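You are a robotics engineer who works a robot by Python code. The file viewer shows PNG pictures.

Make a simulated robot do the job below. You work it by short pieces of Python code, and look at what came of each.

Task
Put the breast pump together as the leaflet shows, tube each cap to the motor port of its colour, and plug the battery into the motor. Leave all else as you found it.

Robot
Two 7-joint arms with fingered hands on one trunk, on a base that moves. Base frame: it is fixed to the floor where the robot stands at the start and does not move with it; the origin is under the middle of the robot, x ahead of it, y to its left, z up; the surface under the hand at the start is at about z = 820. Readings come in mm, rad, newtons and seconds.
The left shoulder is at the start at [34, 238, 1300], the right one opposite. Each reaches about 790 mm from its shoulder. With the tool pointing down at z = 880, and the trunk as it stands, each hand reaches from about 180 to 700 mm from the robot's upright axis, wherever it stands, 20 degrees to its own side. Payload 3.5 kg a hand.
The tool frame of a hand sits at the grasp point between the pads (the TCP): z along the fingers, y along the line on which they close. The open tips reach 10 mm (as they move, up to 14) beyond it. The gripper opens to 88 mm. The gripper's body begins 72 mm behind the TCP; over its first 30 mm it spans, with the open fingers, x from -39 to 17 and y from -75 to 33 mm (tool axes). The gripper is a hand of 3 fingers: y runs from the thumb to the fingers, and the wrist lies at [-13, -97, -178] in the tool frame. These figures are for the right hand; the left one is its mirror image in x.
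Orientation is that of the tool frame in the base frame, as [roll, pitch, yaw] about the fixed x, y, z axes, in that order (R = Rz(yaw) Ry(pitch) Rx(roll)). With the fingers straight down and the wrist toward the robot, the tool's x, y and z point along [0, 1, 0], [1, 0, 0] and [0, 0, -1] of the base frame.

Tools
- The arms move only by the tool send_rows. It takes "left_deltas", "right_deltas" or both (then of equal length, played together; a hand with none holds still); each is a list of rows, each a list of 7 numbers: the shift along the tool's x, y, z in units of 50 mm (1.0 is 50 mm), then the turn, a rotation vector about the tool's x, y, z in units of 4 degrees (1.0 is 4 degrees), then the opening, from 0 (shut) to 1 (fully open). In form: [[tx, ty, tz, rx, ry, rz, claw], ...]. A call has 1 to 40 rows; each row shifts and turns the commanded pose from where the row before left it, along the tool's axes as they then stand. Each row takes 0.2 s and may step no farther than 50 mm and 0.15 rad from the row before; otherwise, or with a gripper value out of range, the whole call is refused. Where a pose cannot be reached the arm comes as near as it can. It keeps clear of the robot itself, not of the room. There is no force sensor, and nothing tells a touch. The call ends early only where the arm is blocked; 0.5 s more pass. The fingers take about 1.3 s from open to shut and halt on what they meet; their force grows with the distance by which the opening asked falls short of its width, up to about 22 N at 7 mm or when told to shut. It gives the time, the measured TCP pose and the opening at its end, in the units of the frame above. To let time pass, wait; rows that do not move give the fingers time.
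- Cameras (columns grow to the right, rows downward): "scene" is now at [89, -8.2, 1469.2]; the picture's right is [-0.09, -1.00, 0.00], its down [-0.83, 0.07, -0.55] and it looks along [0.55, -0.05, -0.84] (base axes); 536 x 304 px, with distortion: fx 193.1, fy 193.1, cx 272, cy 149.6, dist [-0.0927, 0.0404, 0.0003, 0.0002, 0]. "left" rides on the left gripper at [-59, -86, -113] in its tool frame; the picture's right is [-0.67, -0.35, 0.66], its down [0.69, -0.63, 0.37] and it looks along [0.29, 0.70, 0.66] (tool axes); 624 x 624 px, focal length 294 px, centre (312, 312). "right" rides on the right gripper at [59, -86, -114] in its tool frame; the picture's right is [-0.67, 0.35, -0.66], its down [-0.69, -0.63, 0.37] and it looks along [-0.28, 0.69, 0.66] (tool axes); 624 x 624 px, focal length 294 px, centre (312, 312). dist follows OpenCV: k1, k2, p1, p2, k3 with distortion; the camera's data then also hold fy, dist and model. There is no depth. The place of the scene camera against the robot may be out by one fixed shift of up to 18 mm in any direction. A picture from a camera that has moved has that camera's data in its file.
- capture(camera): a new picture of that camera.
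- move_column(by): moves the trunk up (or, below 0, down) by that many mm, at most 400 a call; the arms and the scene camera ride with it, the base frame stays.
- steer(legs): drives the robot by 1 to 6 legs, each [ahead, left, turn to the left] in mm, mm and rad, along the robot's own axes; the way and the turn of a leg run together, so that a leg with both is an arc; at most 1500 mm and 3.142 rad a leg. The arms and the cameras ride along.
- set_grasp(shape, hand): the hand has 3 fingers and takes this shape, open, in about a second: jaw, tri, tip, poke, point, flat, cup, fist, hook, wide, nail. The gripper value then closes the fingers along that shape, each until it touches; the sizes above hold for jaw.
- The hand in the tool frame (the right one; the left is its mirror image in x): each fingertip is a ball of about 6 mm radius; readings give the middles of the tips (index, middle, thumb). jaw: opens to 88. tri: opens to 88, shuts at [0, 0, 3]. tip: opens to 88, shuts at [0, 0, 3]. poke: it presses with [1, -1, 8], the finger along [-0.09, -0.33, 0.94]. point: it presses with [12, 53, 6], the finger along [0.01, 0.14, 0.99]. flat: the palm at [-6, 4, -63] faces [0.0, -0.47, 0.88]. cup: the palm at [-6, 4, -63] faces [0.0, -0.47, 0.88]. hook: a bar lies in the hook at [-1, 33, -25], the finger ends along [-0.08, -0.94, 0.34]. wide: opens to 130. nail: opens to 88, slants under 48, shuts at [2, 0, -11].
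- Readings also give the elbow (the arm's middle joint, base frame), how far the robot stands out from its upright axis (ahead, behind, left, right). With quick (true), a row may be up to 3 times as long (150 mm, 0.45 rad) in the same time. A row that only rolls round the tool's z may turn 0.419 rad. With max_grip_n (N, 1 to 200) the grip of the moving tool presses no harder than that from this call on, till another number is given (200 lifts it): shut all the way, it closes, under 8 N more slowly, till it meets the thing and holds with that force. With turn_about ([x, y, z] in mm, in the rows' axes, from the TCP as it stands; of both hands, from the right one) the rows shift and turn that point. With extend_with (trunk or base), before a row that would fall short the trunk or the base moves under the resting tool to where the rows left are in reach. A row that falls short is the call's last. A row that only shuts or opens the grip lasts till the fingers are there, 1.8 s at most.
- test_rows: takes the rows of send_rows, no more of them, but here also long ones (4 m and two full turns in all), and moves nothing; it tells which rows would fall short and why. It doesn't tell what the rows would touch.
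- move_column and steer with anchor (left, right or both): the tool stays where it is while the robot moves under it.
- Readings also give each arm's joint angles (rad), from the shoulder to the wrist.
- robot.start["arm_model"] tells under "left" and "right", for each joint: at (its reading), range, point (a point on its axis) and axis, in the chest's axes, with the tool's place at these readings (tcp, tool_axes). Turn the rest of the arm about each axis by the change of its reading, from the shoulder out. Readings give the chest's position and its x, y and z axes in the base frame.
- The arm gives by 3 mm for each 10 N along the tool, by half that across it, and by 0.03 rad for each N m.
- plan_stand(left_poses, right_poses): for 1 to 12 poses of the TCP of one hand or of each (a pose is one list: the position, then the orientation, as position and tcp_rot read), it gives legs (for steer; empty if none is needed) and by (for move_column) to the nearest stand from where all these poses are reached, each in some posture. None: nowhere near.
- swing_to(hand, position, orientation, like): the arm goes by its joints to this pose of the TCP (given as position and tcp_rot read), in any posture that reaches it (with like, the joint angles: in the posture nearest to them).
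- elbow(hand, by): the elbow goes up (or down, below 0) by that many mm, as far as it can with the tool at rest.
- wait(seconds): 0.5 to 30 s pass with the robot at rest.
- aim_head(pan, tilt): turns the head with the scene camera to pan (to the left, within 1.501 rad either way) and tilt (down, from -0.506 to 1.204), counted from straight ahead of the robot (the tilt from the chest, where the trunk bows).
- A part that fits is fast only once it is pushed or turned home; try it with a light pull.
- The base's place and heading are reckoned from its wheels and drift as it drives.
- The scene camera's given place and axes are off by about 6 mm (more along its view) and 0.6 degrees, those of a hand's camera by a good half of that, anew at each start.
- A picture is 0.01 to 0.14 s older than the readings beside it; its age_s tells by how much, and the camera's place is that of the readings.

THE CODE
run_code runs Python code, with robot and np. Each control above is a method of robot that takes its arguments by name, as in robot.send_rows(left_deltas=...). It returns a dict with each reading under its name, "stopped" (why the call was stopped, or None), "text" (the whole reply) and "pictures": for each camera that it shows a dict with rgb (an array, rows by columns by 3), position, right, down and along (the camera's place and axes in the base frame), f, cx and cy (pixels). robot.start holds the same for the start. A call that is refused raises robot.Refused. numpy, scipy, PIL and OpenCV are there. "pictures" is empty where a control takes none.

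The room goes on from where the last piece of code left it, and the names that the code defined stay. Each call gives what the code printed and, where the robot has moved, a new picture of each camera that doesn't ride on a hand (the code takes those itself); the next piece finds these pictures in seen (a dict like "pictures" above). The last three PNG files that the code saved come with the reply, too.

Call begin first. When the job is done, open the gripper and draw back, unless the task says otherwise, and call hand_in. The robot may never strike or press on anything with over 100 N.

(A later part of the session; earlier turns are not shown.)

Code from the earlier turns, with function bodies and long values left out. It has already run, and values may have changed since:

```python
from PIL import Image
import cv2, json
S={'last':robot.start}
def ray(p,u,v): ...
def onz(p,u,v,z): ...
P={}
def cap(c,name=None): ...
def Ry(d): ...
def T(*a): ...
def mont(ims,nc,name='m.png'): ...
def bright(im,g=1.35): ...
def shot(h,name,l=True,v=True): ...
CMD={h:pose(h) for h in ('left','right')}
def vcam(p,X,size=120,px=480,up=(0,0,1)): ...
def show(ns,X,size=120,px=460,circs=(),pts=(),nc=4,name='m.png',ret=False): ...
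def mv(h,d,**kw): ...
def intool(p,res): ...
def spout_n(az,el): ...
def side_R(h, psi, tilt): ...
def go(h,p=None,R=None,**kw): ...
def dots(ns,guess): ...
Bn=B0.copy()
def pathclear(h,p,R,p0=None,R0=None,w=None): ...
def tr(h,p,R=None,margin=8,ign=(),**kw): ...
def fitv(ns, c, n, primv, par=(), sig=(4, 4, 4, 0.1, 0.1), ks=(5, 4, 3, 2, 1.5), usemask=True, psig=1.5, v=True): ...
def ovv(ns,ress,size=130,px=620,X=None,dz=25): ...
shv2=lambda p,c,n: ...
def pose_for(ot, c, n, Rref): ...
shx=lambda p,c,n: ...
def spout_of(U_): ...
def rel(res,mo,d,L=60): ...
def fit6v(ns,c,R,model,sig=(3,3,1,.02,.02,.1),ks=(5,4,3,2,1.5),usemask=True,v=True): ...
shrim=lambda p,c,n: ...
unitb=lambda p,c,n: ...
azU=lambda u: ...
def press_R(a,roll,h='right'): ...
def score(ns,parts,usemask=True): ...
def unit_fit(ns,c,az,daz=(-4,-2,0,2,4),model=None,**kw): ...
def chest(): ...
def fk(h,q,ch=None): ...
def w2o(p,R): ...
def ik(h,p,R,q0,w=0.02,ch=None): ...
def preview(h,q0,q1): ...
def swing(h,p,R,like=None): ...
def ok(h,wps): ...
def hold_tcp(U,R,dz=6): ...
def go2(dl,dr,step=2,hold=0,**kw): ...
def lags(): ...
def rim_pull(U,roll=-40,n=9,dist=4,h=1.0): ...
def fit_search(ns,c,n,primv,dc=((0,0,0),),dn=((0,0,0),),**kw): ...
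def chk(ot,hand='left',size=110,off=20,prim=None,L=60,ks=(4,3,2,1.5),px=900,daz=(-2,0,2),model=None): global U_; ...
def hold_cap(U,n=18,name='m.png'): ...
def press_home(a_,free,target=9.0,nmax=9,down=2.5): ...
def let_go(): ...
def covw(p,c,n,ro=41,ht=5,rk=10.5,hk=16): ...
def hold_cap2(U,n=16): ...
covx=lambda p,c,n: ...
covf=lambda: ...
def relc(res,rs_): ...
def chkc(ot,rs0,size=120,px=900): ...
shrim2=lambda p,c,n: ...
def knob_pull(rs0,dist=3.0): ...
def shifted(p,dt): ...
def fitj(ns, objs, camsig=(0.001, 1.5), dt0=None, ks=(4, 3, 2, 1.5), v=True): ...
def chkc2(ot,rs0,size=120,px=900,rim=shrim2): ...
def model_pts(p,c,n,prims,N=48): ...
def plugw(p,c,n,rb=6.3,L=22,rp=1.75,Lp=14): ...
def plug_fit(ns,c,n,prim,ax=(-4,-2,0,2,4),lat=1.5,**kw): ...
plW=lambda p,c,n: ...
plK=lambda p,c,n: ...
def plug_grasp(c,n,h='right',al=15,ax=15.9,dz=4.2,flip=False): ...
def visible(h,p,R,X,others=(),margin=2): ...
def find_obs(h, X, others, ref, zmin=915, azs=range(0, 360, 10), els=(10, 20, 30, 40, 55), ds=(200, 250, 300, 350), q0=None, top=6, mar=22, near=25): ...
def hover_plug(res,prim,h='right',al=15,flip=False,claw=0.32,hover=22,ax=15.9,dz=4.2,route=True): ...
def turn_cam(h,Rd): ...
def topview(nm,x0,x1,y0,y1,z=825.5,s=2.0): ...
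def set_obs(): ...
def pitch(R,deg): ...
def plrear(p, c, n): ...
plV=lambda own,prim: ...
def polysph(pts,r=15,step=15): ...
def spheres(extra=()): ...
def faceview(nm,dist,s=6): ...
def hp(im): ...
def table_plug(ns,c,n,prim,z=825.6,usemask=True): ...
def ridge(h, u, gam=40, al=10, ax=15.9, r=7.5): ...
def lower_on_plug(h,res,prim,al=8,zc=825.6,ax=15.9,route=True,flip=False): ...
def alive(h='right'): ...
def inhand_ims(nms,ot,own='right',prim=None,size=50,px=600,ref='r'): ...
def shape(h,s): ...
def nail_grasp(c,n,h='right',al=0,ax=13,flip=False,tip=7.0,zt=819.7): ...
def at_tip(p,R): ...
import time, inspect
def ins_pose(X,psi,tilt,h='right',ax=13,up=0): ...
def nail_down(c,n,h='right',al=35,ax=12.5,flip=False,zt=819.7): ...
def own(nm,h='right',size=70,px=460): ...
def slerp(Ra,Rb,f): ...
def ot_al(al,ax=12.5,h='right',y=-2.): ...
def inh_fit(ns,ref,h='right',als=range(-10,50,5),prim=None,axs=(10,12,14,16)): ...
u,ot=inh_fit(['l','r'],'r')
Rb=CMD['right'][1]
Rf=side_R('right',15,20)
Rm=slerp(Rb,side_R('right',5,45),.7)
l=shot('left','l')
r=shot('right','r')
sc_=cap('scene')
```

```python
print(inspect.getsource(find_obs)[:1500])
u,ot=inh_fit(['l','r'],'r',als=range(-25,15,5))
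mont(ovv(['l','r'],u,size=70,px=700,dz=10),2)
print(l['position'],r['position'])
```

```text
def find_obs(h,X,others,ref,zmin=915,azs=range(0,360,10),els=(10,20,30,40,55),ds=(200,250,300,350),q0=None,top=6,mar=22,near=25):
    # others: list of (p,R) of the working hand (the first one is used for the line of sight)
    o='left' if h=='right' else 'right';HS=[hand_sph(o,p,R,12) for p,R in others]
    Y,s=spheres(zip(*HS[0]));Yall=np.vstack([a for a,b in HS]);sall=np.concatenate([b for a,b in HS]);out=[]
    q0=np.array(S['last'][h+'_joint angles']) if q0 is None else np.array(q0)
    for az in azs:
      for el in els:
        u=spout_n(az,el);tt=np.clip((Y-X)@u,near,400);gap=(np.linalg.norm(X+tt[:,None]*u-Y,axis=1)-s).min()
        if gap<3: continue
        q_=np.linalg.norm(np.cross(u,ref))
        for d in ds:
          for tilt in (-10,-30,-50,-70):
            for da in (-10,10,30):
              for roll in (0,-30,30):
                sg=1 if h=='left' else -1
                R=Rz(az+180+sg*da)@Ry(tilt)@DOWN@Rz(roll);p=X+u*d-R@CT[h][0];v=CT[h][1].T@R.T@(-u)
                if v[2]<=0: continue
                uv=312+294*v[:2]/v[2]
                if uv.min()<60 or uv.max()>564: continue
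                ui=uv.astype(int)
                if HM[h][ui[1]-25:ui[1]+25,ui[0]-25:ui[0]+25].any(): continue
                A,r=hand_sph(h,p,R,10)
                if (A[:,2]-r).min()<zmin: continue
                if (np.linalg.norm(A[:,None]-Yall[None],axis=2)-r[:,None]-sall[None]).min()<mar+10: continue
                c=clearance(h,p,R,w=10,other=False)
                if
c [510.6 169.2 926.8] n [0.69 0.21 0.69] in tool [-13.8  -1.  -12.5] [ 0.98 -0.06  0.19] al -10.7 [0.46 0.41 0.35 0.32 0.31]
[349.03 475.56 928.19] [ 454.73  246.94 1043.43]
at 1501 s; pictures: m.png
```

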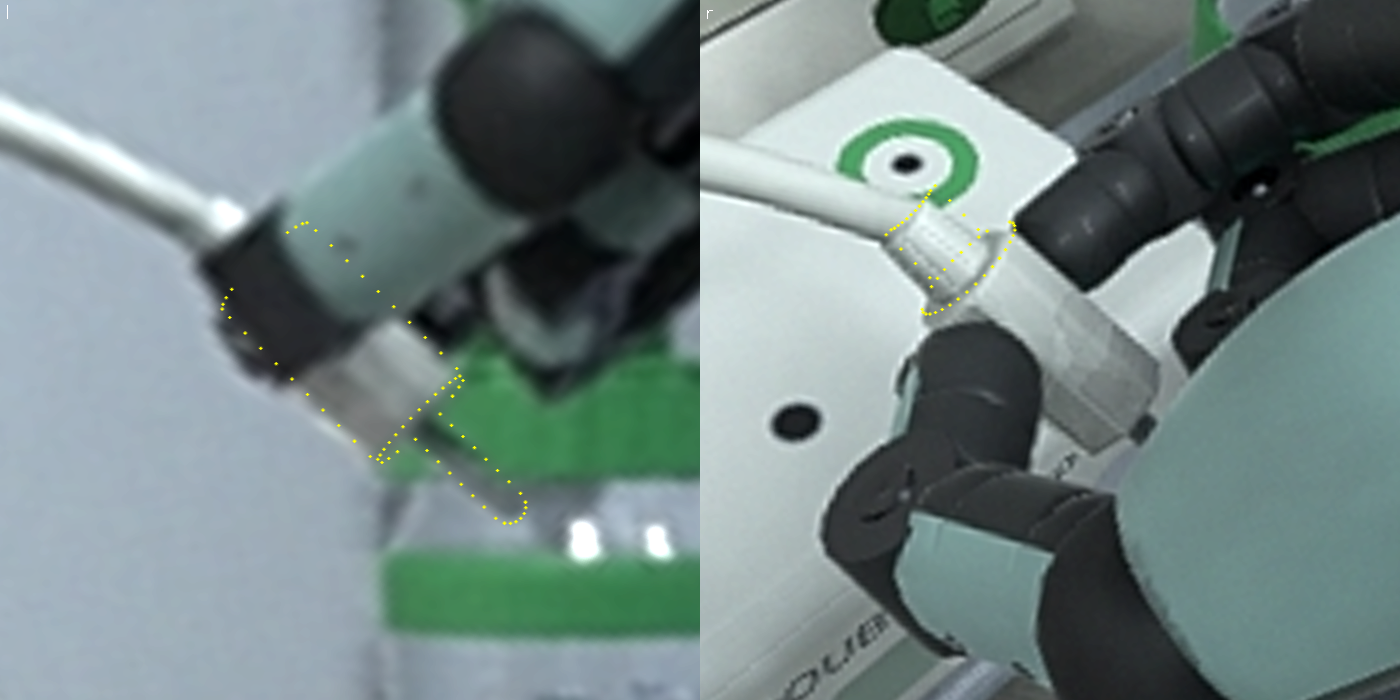

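```python
Xg=Bn[0]+[0,0,6]
oth=[ins_pose(Bn[0],5,35,ax=17,up=14),ins_pose(Bn[0],5,35,ax=17,up=0),CMD['right']]
print(ok('right',[ins_pose(Bn[0],0,35,ax=17,up=24),ins_pose(Bn[0],0,35,ax=17,up=0)]))
res=find_obs('left',Xg,oth,spout_n(30,-45),zmin=880,azs=range(90,181,5),els=(5,10,15,25),ds=(180,220,260,300,340),top=10,mar=15)
```

```text
2 rows: every row is in reach
True
1.43 (100, 15, 300, -30, 30, 0) [671. 342. 909.] gap 11 [ 0.9  0.3 -0.2  0.9  1.6 -1.  -0.8] [ 281.  522. 1018.]
1.29 (120, 25, 340, -10, 10, -30) [550. 397. 926.] gap 7 [ 0.5  0.1  0.1  1.8  0.9 -1.7  0.4] [195. 485. 939.]
1.26 (105, 15, 340, -30, 30, 0) [641. 385. 919.] gap 12 [ 0.7  0.3 -0.   1.2  1.4 -1.1 -0.6] [241. 538. 981.]
1.26 (100, 15, 340, -30, 30, 0) [664. 380. 919.] gap 11 [ 0.8  0.4 -0.1  1.   1.7 -1.1 -0.8] [ 273.  544. 1016.]
1.26 (110, 15, 340, -30, 30, 0) [617. 388. 919.] gap 9 [ 0.6  0.2  0.1  1.4  1.2 -1.2 -0.4] [212. 515. 953.]
1.25 (115, 15, 340, -30, 30, 0) [594. 390. 919.] gap 12 [ 0.5  0.1  0.2  1.6  1.1 -1.2 -0.4] [185. 485. 933.]
1.24 (120, 15, 340, -30, 30, 0) [570. 389. 919.] gap 13 [ 0.4 -0.1  0.2  1.7  0.9 -1.3 -0.3] [159. 450. 921.]
0.94 (145, 5, 340, -50, 10, 0) [468. 306. 909.] gap 20 [-0.1 -0.4 -0.   2.   1.  -0.8 -1. ] [  9. 361. 917.]
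0.94 (145, 10, 340, -50, 10, 0) [471. 304. 938.] gap 18 [-0.1 -0.4 -0.   2.1  0.9 -0.8 -0.8] [ 17. 360. 917.]
0.93 (145, 5, 340, -50, 30, 30) [468. 308. 922.] gap 20 [-0.1 -0.4 -0.1  2.1  0.7 -0.8 -1.1] [  6. 358. 918.]
at 1501 s; pictures: scene
```

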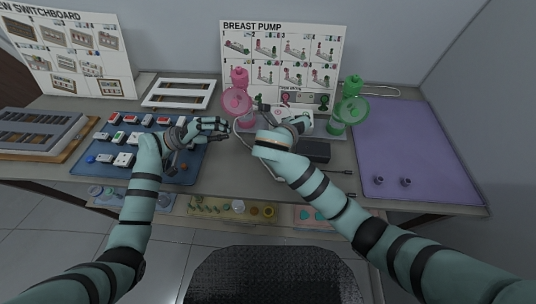

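```python
tr('right',*at_tip([600,120,930],side_R('right',2,35)),step=8,rstep=3);alive()
print(S['last']['right_fingertips'])
l=shot('left','l');r=shot('right','r');sc_=cap('scene');P['r5']=r
mont([own('r4'),own('r5'),vcam(l,[600,120,920],120,460)['rgb']],3,'a.png')
Image.fromarray(np.hstack([cv2.resize(bright(sc_['rgb'],1.3)[40:220,160:400],(832,624),interpolation=cv2.INTER_CUBIC),r['rgb']])).save('b.png')
```

```text
right [608.7 121.  920.8] err [ 0.4  0.7 -1.8] [-0.3  0.1 -0. ] w 7.6 elb [228.7, 39.9, 956.7] t 1503.8
[[2.5, 7.9, -10.6], [-6.7, -1.4, -48.9], [1.8, -11.8, -11.3]]
loc 47 dt [-0.76 -0.35 -0.13] dr [-0.   -0.06  0.03] rms 0.046
loc 55 dt [-0.12 -0.16 -0.35] dr [ 0.22  0.04 -0.04] rms 0.041
at 1504 s; pictures: scene, a.png, b.png
```

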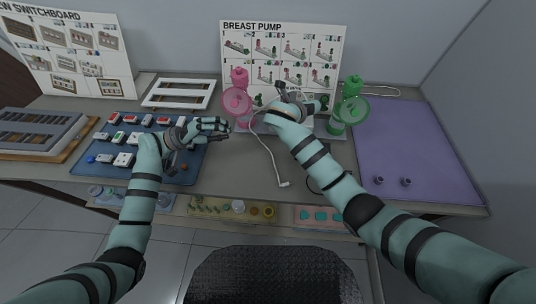

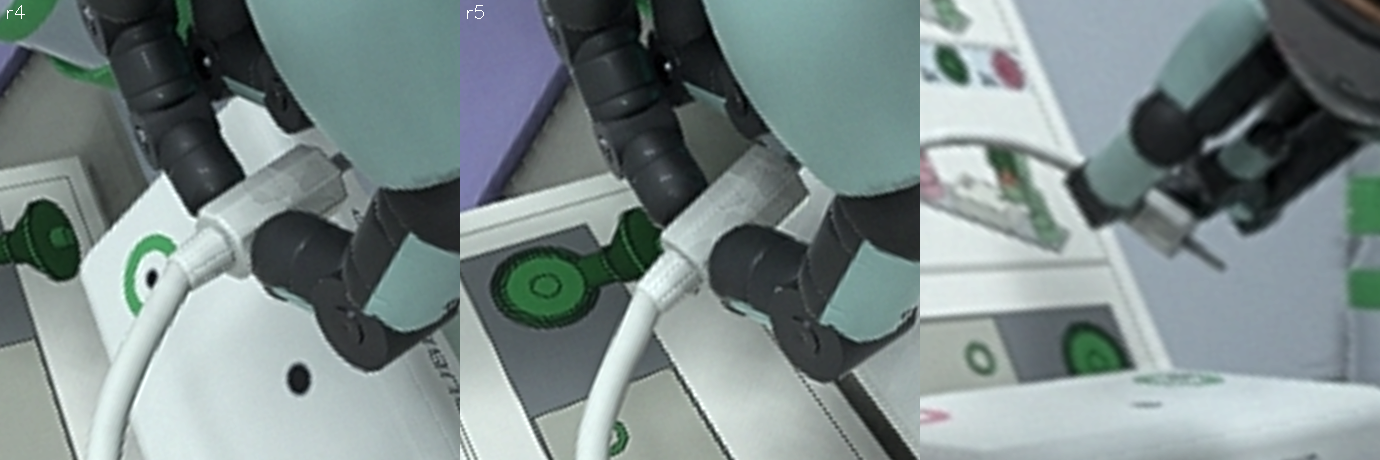

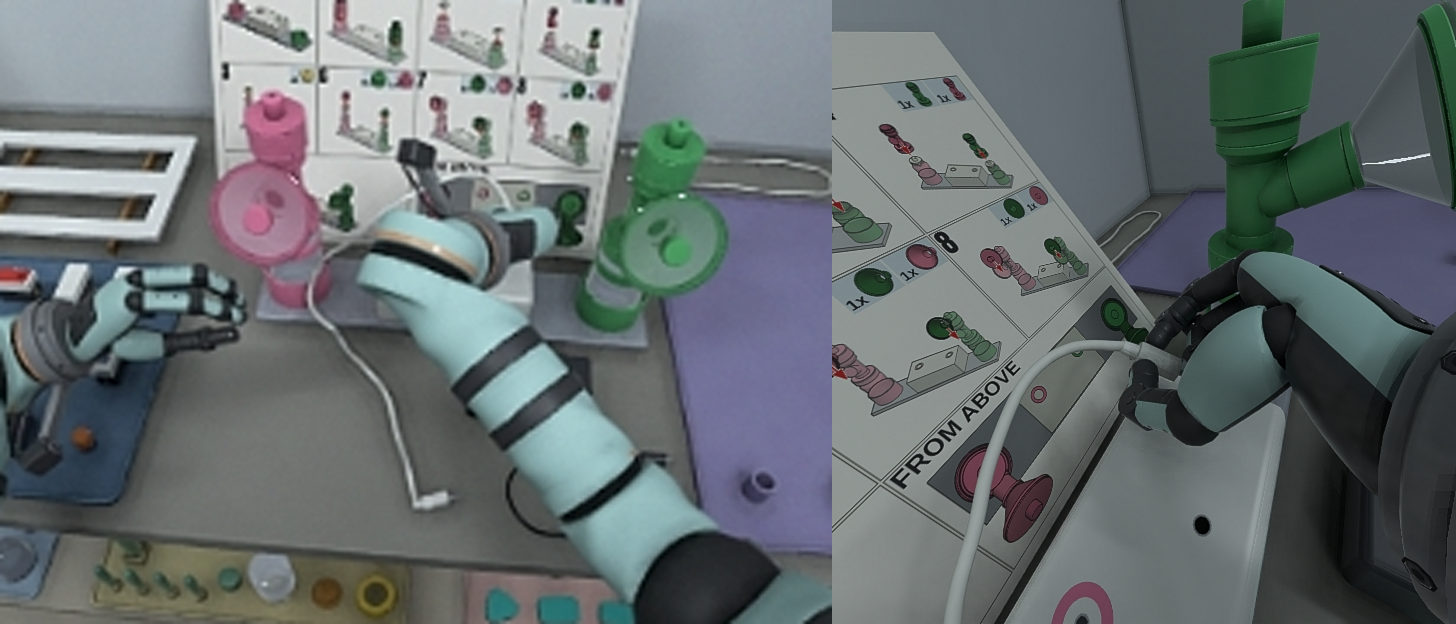

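```python
u,ot=inh_fit(['l','r'],'r',als=range(-35,-5,5),axs=(14,16,18,20))
a=onz(sc_ if False else P['l'],600,560,825) if False else None
ims=ovv(['l','r'],u,size=60,px=620,dz=10)+[own('r5',size=45,px=620)]
mont(ims,3,'a.png')
Image.fromarray(cv2.resize(bright(sc_['rgb'],1.3)[160:200,260:310],None,fx=14,fy=14,interpolation=cv2.INTER_CUBIC)).save('b.png')
```

```text
c [587.8 122.7 918.1] n [0.83 0.01 0.55] in tool [-14.6  -2.8 -15.4] [0.93 0.02 0.36] al -21.4 [0.45 0.41 0.38 0.35 0.4 ]
at 1504 s; pictures: a.png, b.png
```

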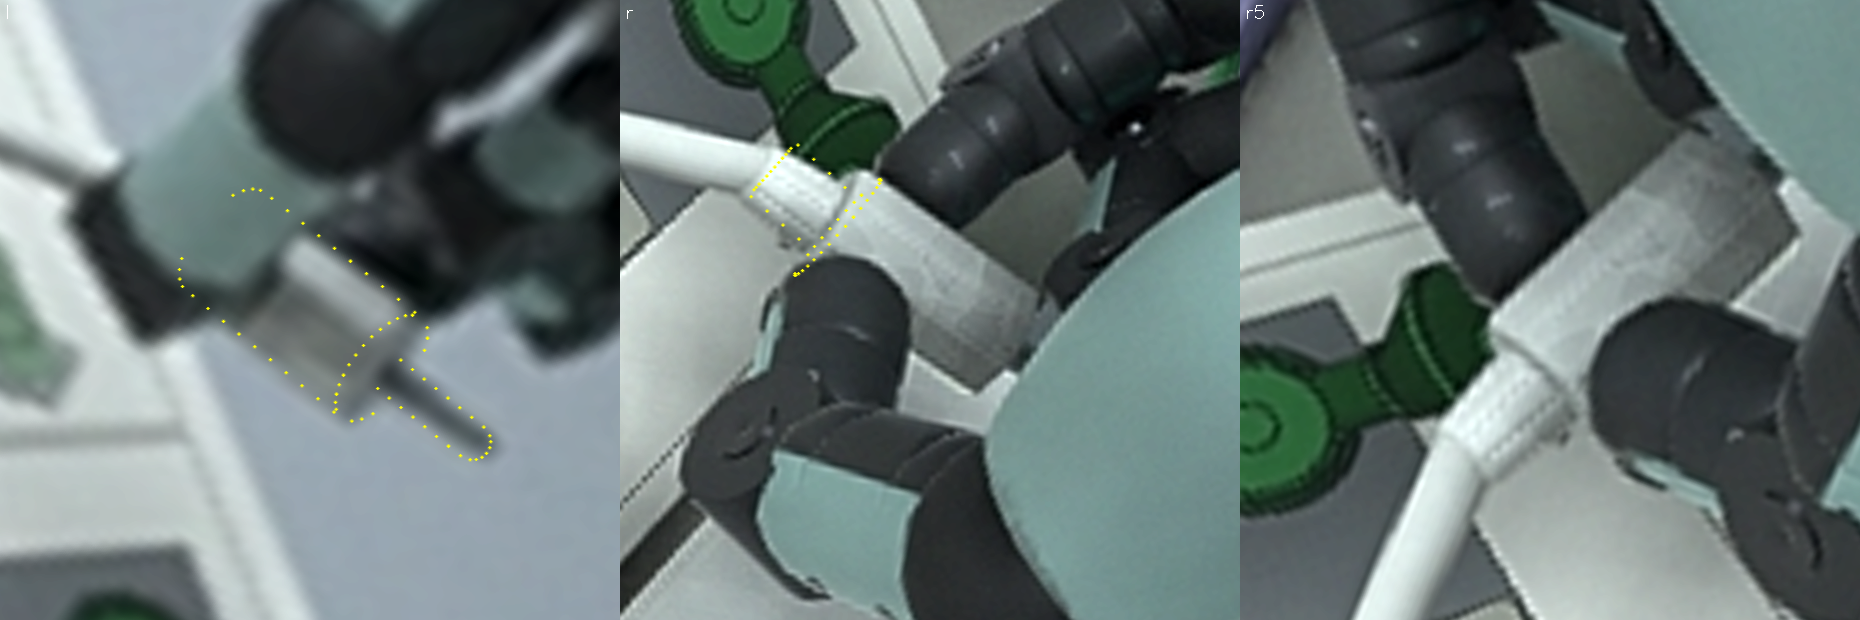

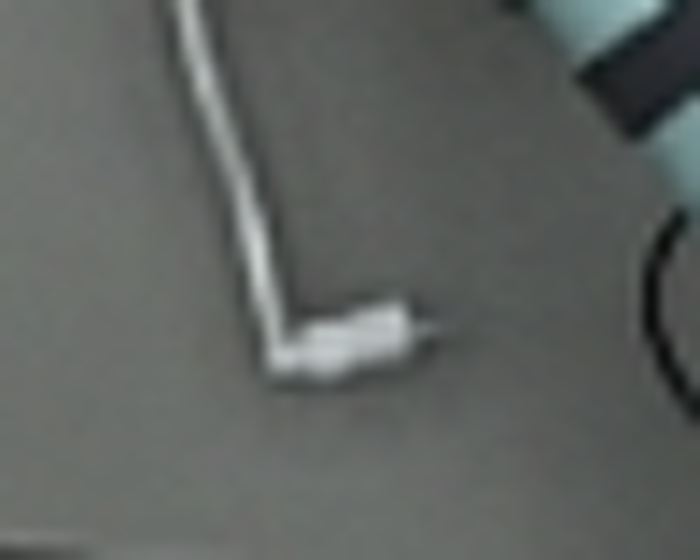

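```python
print(dots(['r'],Bn[1:])-Bn[1:])
pL,RL=res[4]
print(pathclear('left',pL+[-60,30,30],RL))
tr('left',pL+[-60,30,30],RL,step=25)
tr('left',pL,RL,step=20)
l=shot('left','l');r=shot('right','r')
print(dots(['l'],Bn)-Bn)
u,ot=inh_fit(['l','r'],'r',als=range(-30,-10,5),axs=(16,18,20))
mont(ovv(['l','r'],u,size=80,px=620,dz=0)+[bright(l['rgb'],1.3)[:620,:620]],3,'a.png')
```

```text
[[nan nan nan]
 [nan nan nan]]
{'g': 281, 'p': 4, 'motor': 161, 'blue': 22, 'batt': 214, 'table': 72, 'wall': 749, 'leaf': 142, 'back': 289, 'other': 75}
!!CLEAR {'g': 281, 'p': 4, 'motor': 161, 'blue': 22, 'batt': 214, 'table': 72, 'wall': 749, 'leaf': 142, 'back': 289, 'other': 75}
Traceback (most recent call last):
  File "code236", line 4, in <module>
    tr('left',pL+[-60,30,30],RL,step=25)
    ~~^^^^^^^^^^^^^^^^^^^^^^^^^^^^^^^^^^
  File "code92", line 38, in tr
    if bad: print('!!CLEAR',c);raise RuntimeError('clearance')
                               ^^^^^^^^^^^^^^^^^^^^^^^^^^^^^^^
RuntimeError: clearance
at 1504 s; pictures: none, as the robot has not moved
```

```python
w1=(np.array([480,440,960.]),slerp(CMD['left'][1],RL,.6));w2=(pL+[-10,25,5],RL)
print(pathclear('left',*w1),pathclear('left',*w2,*w1),pathclear('left',pL,RL,*w2))
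tr('left',*w1,step=25);tr('left',*w2,step=25);tr('left',pL,RL,step=20)
l=shot('left','l');r=shot('right','r')
print(dots(['l'],Bn)-Bn)
u,ot=inh_fit(['l','r'],'r',als=range(-30,-10,5),axs=(16,18,20))
mont(ovv(['l','r'],u,size=80,px=620,dz=0)+[bright(l['rgb'],1.3)[:620,:620]],3,'a.png')
```

```text
{'g': 281, 'p': 37, 'motor': 175, 'blue': 22, 'batt': 214, 'table': 72, 'wall': 749, 'leaf': 222, 'back': 369, 'other': 75} {'g': 354, 'p': 40, 'motor': 161, 'blue': 56, 'batt': 268, 'table': 86, 'wall': 819, 'leaf': 86, 'back': 239, 'other': 163} {'g': 336, 'p': 20, 'motor': 136, 'blue': 56, 'batt': 253, 'table': 81, 'wall': 795, 'leaf': 74, 'back': 227, 'other': 145}
left [480.8 441.4 958.5] err [ 0.8  1.4 -1.5] [-0.5 -0.  -0.2] w 13.4 elb [102.1, 601.5, 934.4] t 1506.0
left [607.  412.3 922.3] err [-0.4 -1.1 -1.7] [-0.6 -0.2 -0.3] w 13.4 elb [200.3, 560.5, 956.9] t 1507.7
left [619.3 387.4 917. ] err [ 1.9 -1.  -2. ] [-0.5 -0.4 -0.2] w 13.4 elb [208.8, 541.3, 957.5] t 1508.7
loc 43 dt [-0.74 -0.33 -0.74] dr [ 0.08 -0.04  0.04] rms 0.037
loc 56 dt [-0.16 -0.18 -0.37] dr [ 0.22  0.04 -0.04] rms 0.043
[[  nan   nan   nan]
 [ 0.12  0.18  0.02]
 [ 0.24  0.05 -0.01]]
c [587.5 120.1 920.7] n [0.88 0.05 0.48] in tool [-12.6  -0.2 -17.1] [ 0.9  -0.02  0.44] al -26.3 [0.28 0.3  0.27 0.25 0.26]
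at 1509 s; pictures: scene, a.png
```

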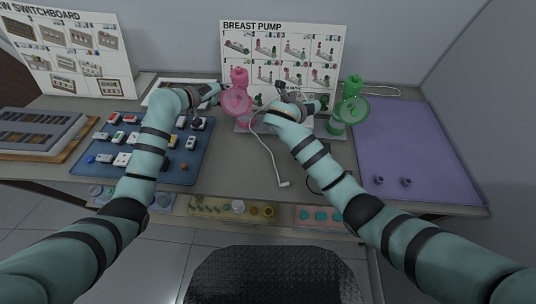

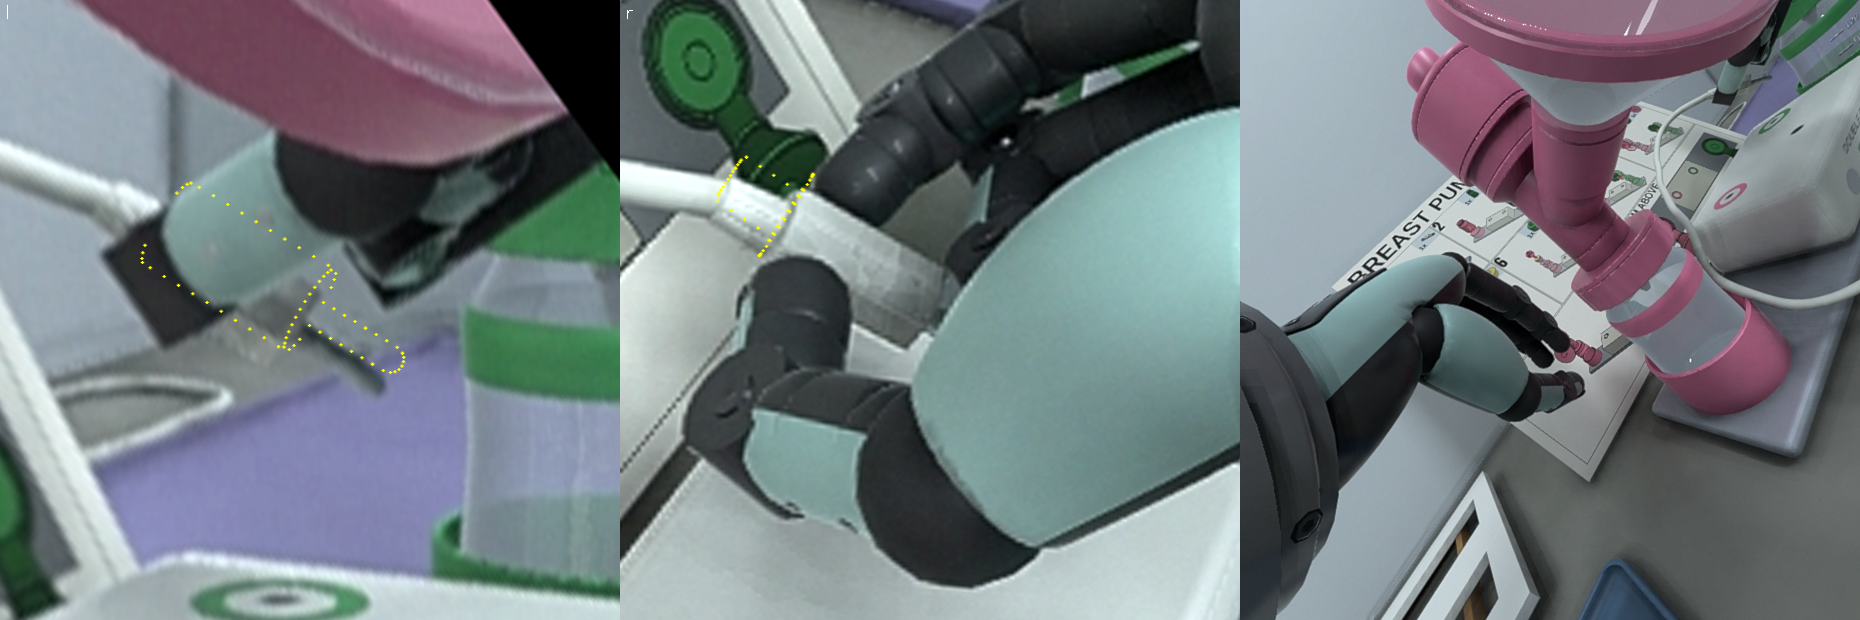

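```python
def plfront(p,c,n,pin=(14,1.75),upto=7):
    L,r_=pin
    return [('s',1,upto,6.15,4),('s',-L+r_,-2.5,r_,10),('b',-L+r_,r_),('c',0,6.15,[(-70,70)])]
def plown(p,c,n): return [('c',22,6.15,[(-70,70)]),('s',24,29.5,3.3,4),('c',30.3,3.0,[(-60,60)]),('s',2,10,6.15,5)]
def pv2(own,pin=(14,1.75),upto=7): return lambda p,c,n:(plown(p,c,n) if p['hand']==own else plfront(p,c,n,pin,upto))
def inh2(ns,ref,ot,h='right',pin=(14,1.75),upto=7,dal=(0,),rng=2,ysig=.7):
    t,R=P[ref]['best'];pv=pv2(h,pin,upto);cand=[];ft=np.array(S['last'][h+'_fingertips']);piv=(ft[0]+ft[2])/2
    for a in dal:
        n=Ry(a)@ot[1];c0=piv+Ry(a)@(ot[0]-piv)
        for i in np.arange(-rng,rng+.1,1):
            for j in np.arange(-rng,rng+.1,1):
                cw,nw=t+R@(c0+[i,0,j]),R@n;cand.append((score(ns,[(cw,nw,lambda p,cw=cw,nw=nw:pv(p,cw,nw))],False),cw,nw))
    cand.sort(key=lambda a:-a[0]);o=[fitv(ns,c,n,pv,sig=(1,1,1,.04,.04),ks=(1.5,1.2,1.2),usemask=False,v=False) for s,c,n in cand[:4]]
    sc=[score(ns,[x],False) for x in o];u=o[int(np.argmax(sc))];ot=intool(P[ref],u)
    print('c',np.round(u[0],1),'tip',np.round(u[0]-u[1]*pin[0],1),'n',np.round(u[1],3),'in tool',np.round(ot[0],1),np.round(ot[1],3),'al %.1f'%np.degrees(np.arctan2(-ot[1][2],abs(ot[1][0]))),'ax %.1f'%((piv-ot[0])@ot[1]),np.round(sc,2));return u,ot
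u,ot=inh2(['l','r'],'r',(np.array([-14.6,-2.4,-15.4]),np.array([.93,0,.365])),dal=(-3,0,3))
mont(ovv(['l','r'],u,size=60,px=700,dz=5),2,'a.png')
```

```text
c [588.5 122.8 918.3] tip [576.5 123.1 911.1] n [ 0.86 -0.02  0.52] in tool [-13.9  -2.9 -14.8] [0.91 0.05 0.41] al -23.9 ax 16.6 [0.33 0.29 0.32 0.27]
at 1509 s; pictures: a.png
```

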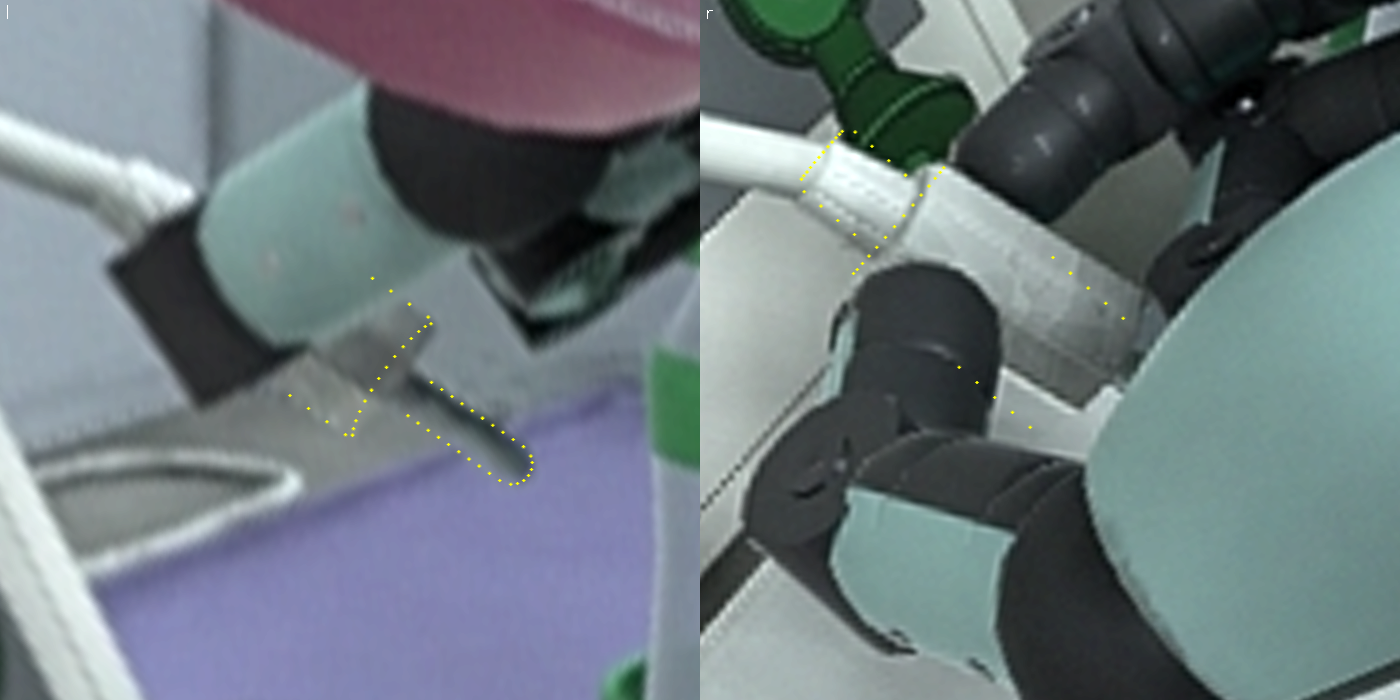

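```python
A=T('v0',118,188,'v1',122,152);B=T('v0',392,372,'v1',420,358);print(A,B)
A=A[0] if isinstance(A,tuple) else A;B=B[0] if isinstance(B,tuple) else B
n=(A-B)/np.linalg.norm(A-B);print(np.linalg.norm(A-B),n,B-14*n);t,R=P['r']['best'];print(R.T@(A-t),R.T@(B-t),R.T@n)
mont(ovv(['l','r'],(B,n,lambda p:pv2('right')(p,B,n)),size=60,px=700,dz=5),2,'a.png')
print(P['r']['best'][0],P['r']['tcp'][0],P['r']['tcpc'][0],CMD['right'][0])
```

```text
(array([614.75, 121.85, 933.87]), array([0.05, 0.05])) (array([588.88, 119.43, 918.61]), array([1.17, 1.17]))
30.131040355533102 [0.86 0.08 0.51] [576.86 118.3  911.52]
[13.9  -1.06 -2.25] [-13.47   0.46 -14.74] [ 0.91 -0.05  0.41]
[608.66 120.56 921.19] [608.36 121.1  920.8 ] [608.97 120.34 921.94] [608.26 120.29 922.63]
at 1509 s; pictures: a.png
```

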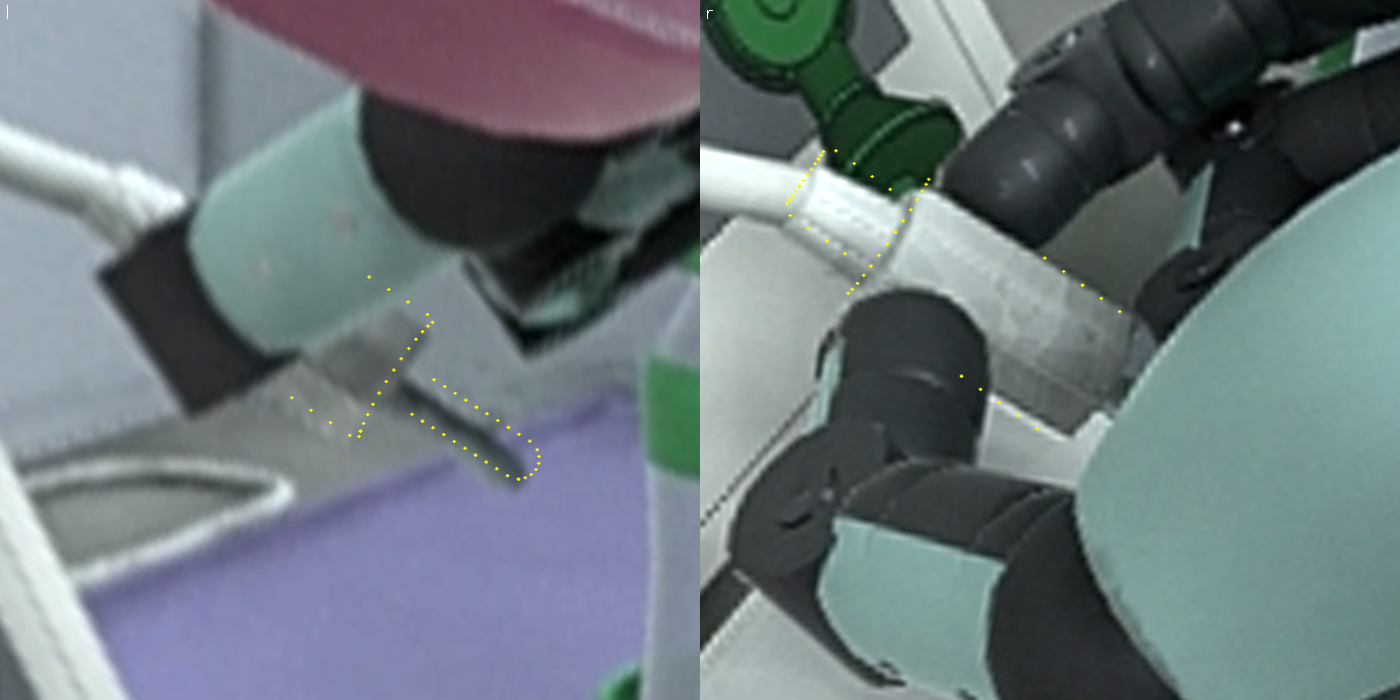

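```python
def ray_(nm,u,v): return ray(P[nm],u,v)
def plane(nm,a,b):
    o,d1=ray_(nm,*a);_,d2=ray_(nm,*b);m=np.cross(d1,d2);return o,m/np.linalg.norm(m)
def axis2(p1,p2):
    n=np.cross(p1[1],p2[1]);n/=np.linalg.norm(n);x=np.linalg.solve(np.array([p1[1],p2[1],n]),np.array([p1[0]@p1[1],p2[0]@p2[1],0]));return x,n
def on_axis(x,n,nm,uv):
    o,d=ray_(nm,*uv);s=np.linalg.lstsq(np.c_[n,-d],o-x,rcond=None)[0];return x+n*s[0]
x,n=axis2(plane('v0',(116,208),(522,481)),plane('v1',(902-700,240),(1112-700,376)))
if n[2]<0:n=-n
tip=on_axis(x,n,'v0',(526,484));print(tip,n);c=tip+14*n;print(R.T@(c-t),R.T@n)
u1=(c,n,lambda p:pv2('right')(p,c,n))
u2=fitv(['l','r'],c,n,pv2('right'),sig=(1,1,1,.03,.03),ks=(1.2,1,1),usemask=False);print(u2[0]-14*u2[1])
mont(ovv(['l','r'],u1,size=60,px=460,dz=5)+ovv(['l','r'],u2,size=60,px=460,dz=5),4,'a.png')
```

```text
[579.07 114.08 909.39] [0.82 0.16 0.54]
[-13.89   3.57 -12.48] [ 0.92 -0.13  0.37]
fitv c [590.6 115.9 916.9] n [0.82 0.17 0.55] par [] med 0.22 64
[579.17 113.47 909.19]
at 1509 s; pictures: a.png
```

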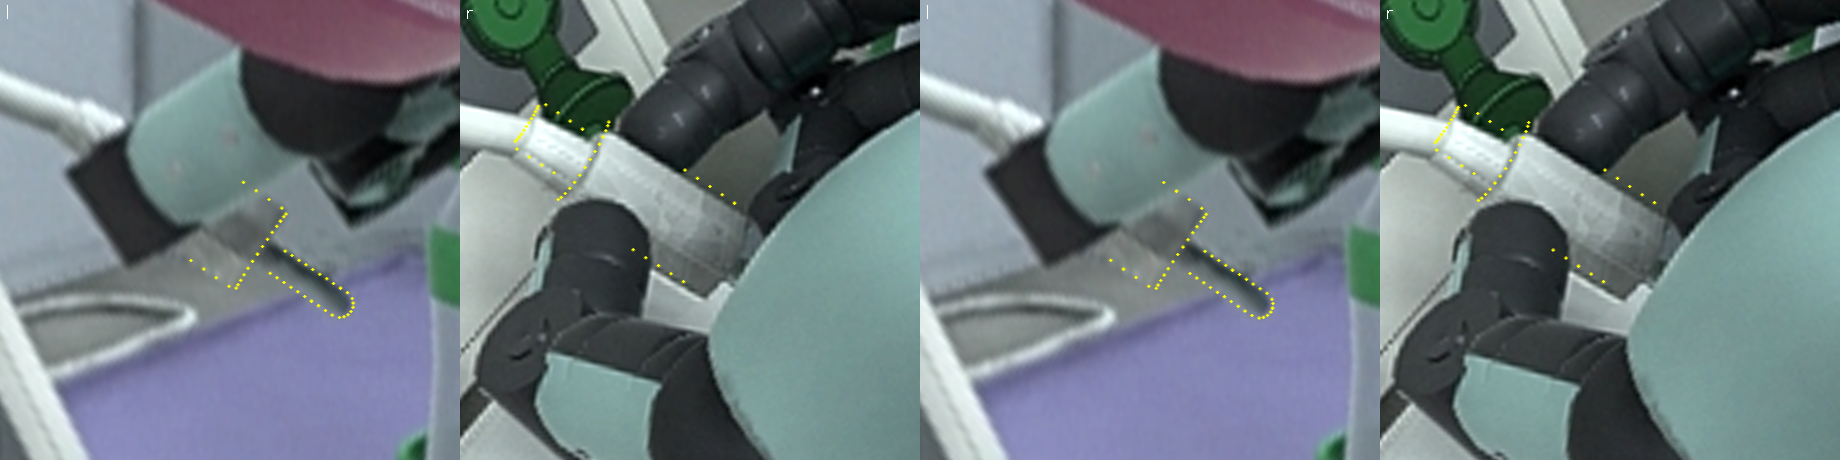

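```python
mv('right',[15.5,0,-24],step=5);alive();print(S['last']['right_fingertips'])
l=shot('left','la');r=shot('right','r')
oth=[CMD['right']]
res2=find_obs('left',Bn[0]+[0,0,5],oth,spout_n(110,15),zmin=865,azs=range(135,215,5),els=(3,6,10,15),ds=(220,260,300,340),top=8,mar=15,near=12)
show(['la','r'],Bn[0]+[5,0,12],size=60,px=700,nc=2)
```

```text
right [623.6 120.  897.5] err [-0.2 -0.3 -1.1] [-0.4  0.1 -0. ] w 7.5 elb [232.9, 45.7, 967.4] t 1510.3
[[2.5, 7.9, -10.6], [-6.7, -1.4, -48.9], [2.4, -12.1, -10.7]]
loc 45 dt [-0.75 -0.32 -0.85] dr [ 0.06 -0.05  0.05] rms 0.031
loc 53 dt [-0.14 -0.44 -0.34] dr [0.06 0.05 0.03] rms 0.047
1.58 (185, 15, 260, -70, -10, 30) [ 484.   93. 1011.] gap 23 [ 0.6 -0.  -1.   1.7 -0.9 -0.9  1.1] [189. 430. 937.]
1.47 (205, 10, 260, -70, 10, 30) [472.  99. 989.] gap 21 [ 0.8 -0.4 -1.1  1.  -0.6 -2.   1.7] [202. 315. 992.]
1.47 (200, 10, 260, -70, 10, 30) [470. 110. 989.] gap 21 [ 0.8 -0.3 -1.1  1.2 -0.7 -1.9  1.6] [203. 345. 974.]
1.43 (195, 15, 300, -70, -10, 30) [ 453.   64. 1022.] gap 21 [ 0.7 -0.1 -1.1  1.6 -0.8 -1.4  1.3] [206. 387. 957.]
1.41 (190, 10, 300, -30, 30, 0) [363. 196. 882.] gap 23 [ 0.2 -0.4 -1.   1.5 -0.5 -2.3  2.2] [ 77. 337. 929.]
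1.4 (190, 15, 300, -70, -10, 30) [ 449.   77. 1022.] gap 22 [ 0.6 -0.1 -1.1  1.7 -0.8 -1.2  1.2] [194. 411. 943.]
1.4 (205, 6, 260, -70, 10, 30) [469.  98. 971.] gap 21 [ 0.8 -0.4 -1.1  1.  -0.6 -2.   1.8] [202. 312. 993.]
1.39 (190, 15, 300, -30, 30, 0) [369. 197. 908.] gap 22 [ 0.3 -0.4 -1.   1.6 -0.4 -2.4  2.2] [ 90. 336. 931.]
at 1510 s; pictures: scene, m.png
```

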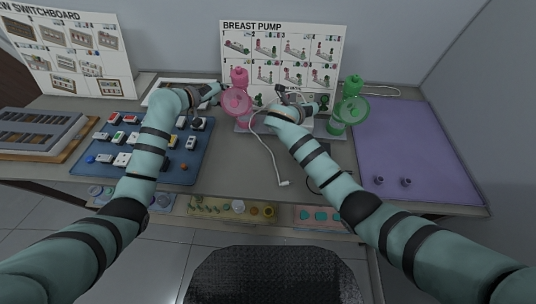

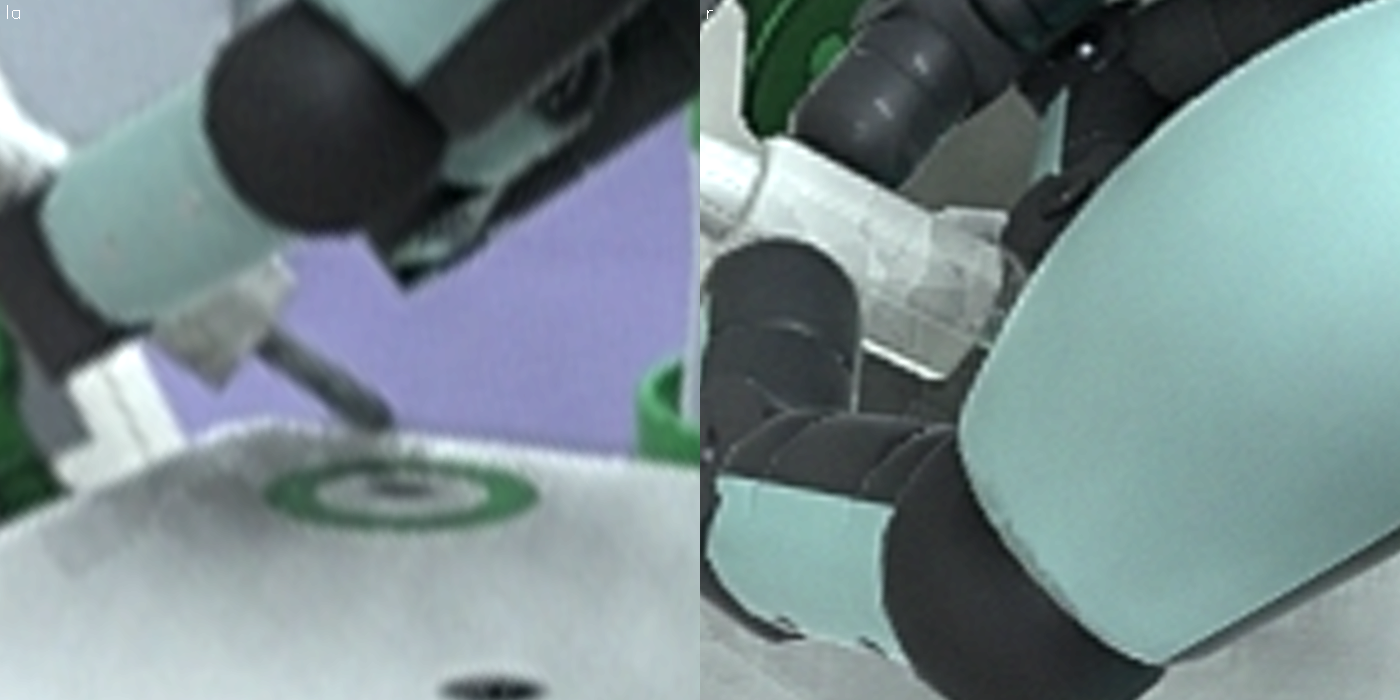

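```python
res2=find_obs('left',Bn[0]+[0,0,5],oth,spout_n(110,15),zmin=875,azs=range(135,171,5),els=(6,10,15),ds=(260,300,340),top=10,mar=15,near=12)
print(S['last']['right_elbow'],fk('right',np.array(S['last']['right_joint angles']))[2])
```

```text
1.08 (170, 15, 340, -70, -10, 30) [ 405.  135. 1032.] gap 18 [-0.1 -0.2 -0.7  2.1  0.4 -0.4 -1. ] [  8. 382. 909.]
1.07 (170, 15, 340, -30, 30, 0) [371. 275. 918.] gap 18 [-0.1 -0.1 -0.9  2.1 -0.7 -1.7  1.4] [ 11. 406. 903.]
1.07 (160, 15, 300, -30, 30, 0) [438. 298. 908.] gap 11 [-0.1 -0.3 -0.5  2.1 -0.6 -1.2  0.9] [ 14. 380. 909.]
1.02 (165, 15, 340, -70, -10, 30) [ 407.  151. 1032.] gap 14 [-0.  -0.1 -0.6  2.1  0.6 -0.4 -0.9] [ 31. 421. 899.]
1.01 (165, 15, 340, -30, 30, 0) [385. 294. 918.] gap 14 [-0.1 -0.1 -0.8  2.2 -0.7 -1.5  1.2] [ -3. 409. 903.]
0.98 (155, 15, 300, -30, 30, 0) [454. 311. 908.] gap 9 [-0.1 -0.4 -0.4  2.1 -0.4 -1.   0.5] [ 10. 351. 920.]
0.94 (160, 15, 340, -30, 30, 0) [402. 311. 918.] gap 11 [-0.2 -0.2 -0.6  2.2 -0.6 -1.2  0.8] [-23. 383. 913.]
0.89 (150, 15, 300, -30, 30, 0) [471. 322. 908.] gap 8 [-0.  -0.4 -0.3  2.1 -0.2 -1.   0.3] [ 26. 354. 918.]
0.87 (155, 15, 340, -30, 30, 0) [419. 327. 918.] gap 9 [-0.3 -0.4 -0.4  2.2 -0.4 -1.   0.4] [-26. 349. 927.]
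0.85 (170, 15, 340, -30, -10, -30) [390. 231. 898.] gap 18 [-0.3 -0.4 -0.7  2.1 -0.6 -1.   0.9] [-45. 342. 935.]
[232.9, 45.7, 967.4] [[  36.95   57.22 1197.8 ]
 [  50.84   -8.64 1201.33]
 [  99.67    3.22 1126.21]
 [ 231.77   47.84  965.47]
 [ 311.74   99.9   954.7 ]
 [ 464.03  215.23  990.5 ]
 [ 501.27  183.35  965.51]]
at 1510 s; pictures: none, as the robot has not moved
```

```python
pL2,RL2=res2[5];OBSA=(pL,RL);OBSB=(pL2,RL2)
wps=[(pL+[-10,25,0],RL),(np.array([520,425,915.]),slerp(RL,RL2,.3)),(np.array([450,370,915.]),slerp(RL,RL2,.8)),(pL2,RL2)]
a=CMD['left']
for w in wps: print(pathclear('left',*w,*a));a=w
print(ok('left',wps))
```

```text
{'g': 336, 'p': 20, 'motor': 136, 'blue': 52, 'batt': 253, 'table': 81, 'wall': 795, 'leaf': 74, 'back': 227, 'other': 141}
{'g': 352, 'p': 39, 'motor': 159, 'blue': 43, 'batt': 258, 'table': 77, 'wall': 819, 'leaf': 84, 'back': 239, 'other': 155}
{'g': 291, 'p': 27, 'motor': 149, 'blue': 43, 'batt': 207, 'table': 77, 'wall': 706, 'leaf': 158, 'back': 327, 'other': 94}
{'g': 219, 'p': 27, 'motor': 104, 'blue': 87, 'batt': 150, 'table': 70, 'wall': 627, 'leaf': 209, 'back': 387, 'other': 36}
4 rows: every row is in reach
True
at 1510 s; pictures: scene
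```

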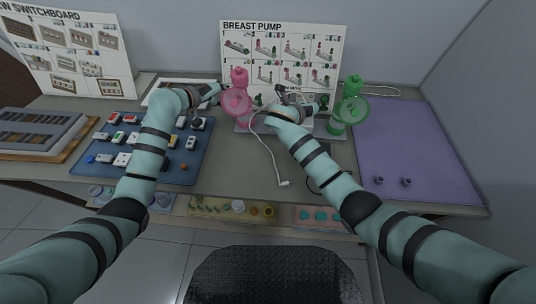

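```python
WAB=wps
for w in wps: go('left',*w,step=25,q=True)
lb=shot('left','lb');r=shot('right','r');print(S['last']['left_elbow'],S['last']['right_fingertips'])
show(['la','lb'],Bn[0]+[2,0,6],size=40,px=800,nc=2,pts=[Bn[0]])
```

```text
loc 33 dt [-1.18 -0.95  0.41] dr [-0.01 -0.04 -0.03] rms 0.044
loc 53 dt [-0.05 -0.34  0.79] dr [0.12 0.09 0.02] rms 0.051
[36.6, 413.3, 898.3] [[2.5, 7.9, -10.6], [-6.7, -1.4, -48.9], [2.4, -12.1, -10.7]]
at 1515 s; pictures: scene, m.png
```

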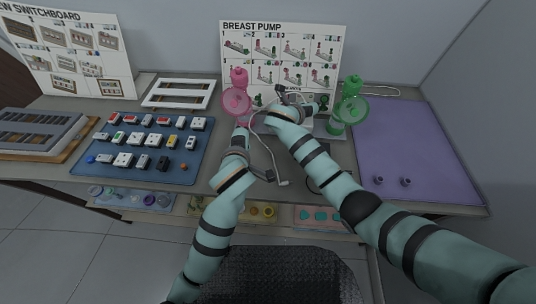

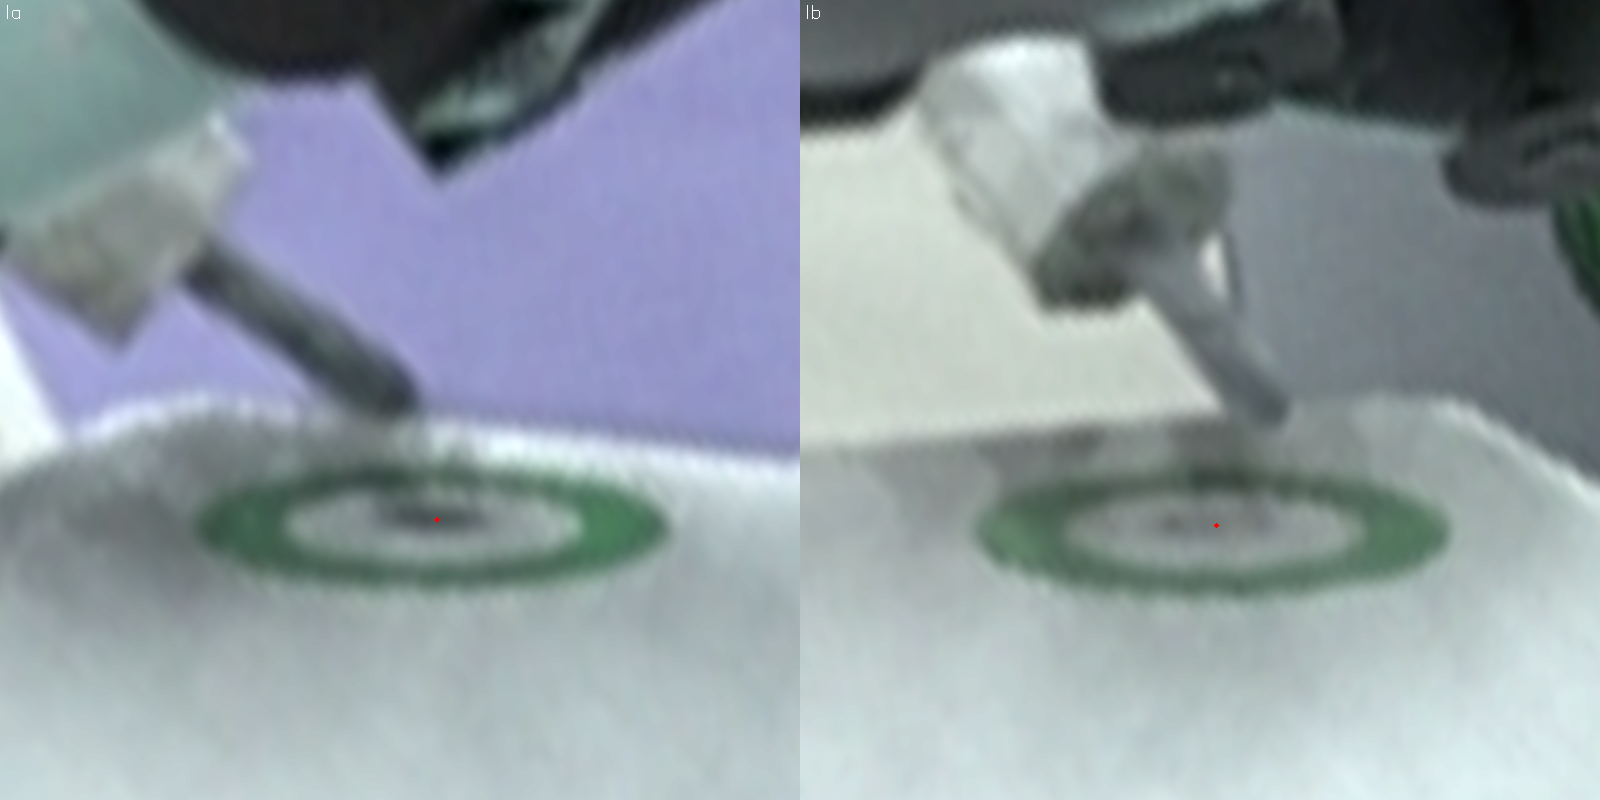

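```python
ring=T('v0',433,523,'v1',413,531);tipc=T('v0',384,386,'v1',458,396);base=T('v0',192,256,'v1',340,228)
print(ring,tipc,base);n=base[0]-tipc[0];print(np.linalg.norm(n),n/np.linalg.norm(n),'tip centre - ring',tipc[0]-ring[0])
t,R=P['r']['best'];ft=np.array(S['last']['right_fingertips']);print(t+R@ft[0],t+R@ft[2])
n/=np.linalg.norm(n)
u=fitv(['la','lb'],tipc[0]+n*12.25,n,lambda p,c,n:plfront(p,c,n),sig=(1,1,1,.05,.05),ks=(1.5,1.2,1),usemask=False);print(u[0]-12.25*u[1]-ring[0])
mont(ovv(['la','lb','r'],(u[0],u[1],lambda p:pv2('right')(p,u[0],u[1])),size=50,px=620,dz=0),3)
```

```text
(array([592.22, 118.55, 881.11]), array([0.07, 0.07])) (array([596.56, 114.08, 886.7 ]), array([0.15, 0.15])) (array([606.1 , 116.43, 893.45]), array([0.11, 0.11]))
11.922205756508935 [0.8  0.2  0.57] tip centre - ring [ 4.34 -4.47  5.59]
[617.19 111.07 905.62] [616.38 131.06 905.57]
fitv c [606.5 116.8 893.5] n [0.78 0.27 0.57] par [] med 0.26 90
[ 4.79 -5.07  5.47]
at 1515 s; pictures: m.png
```

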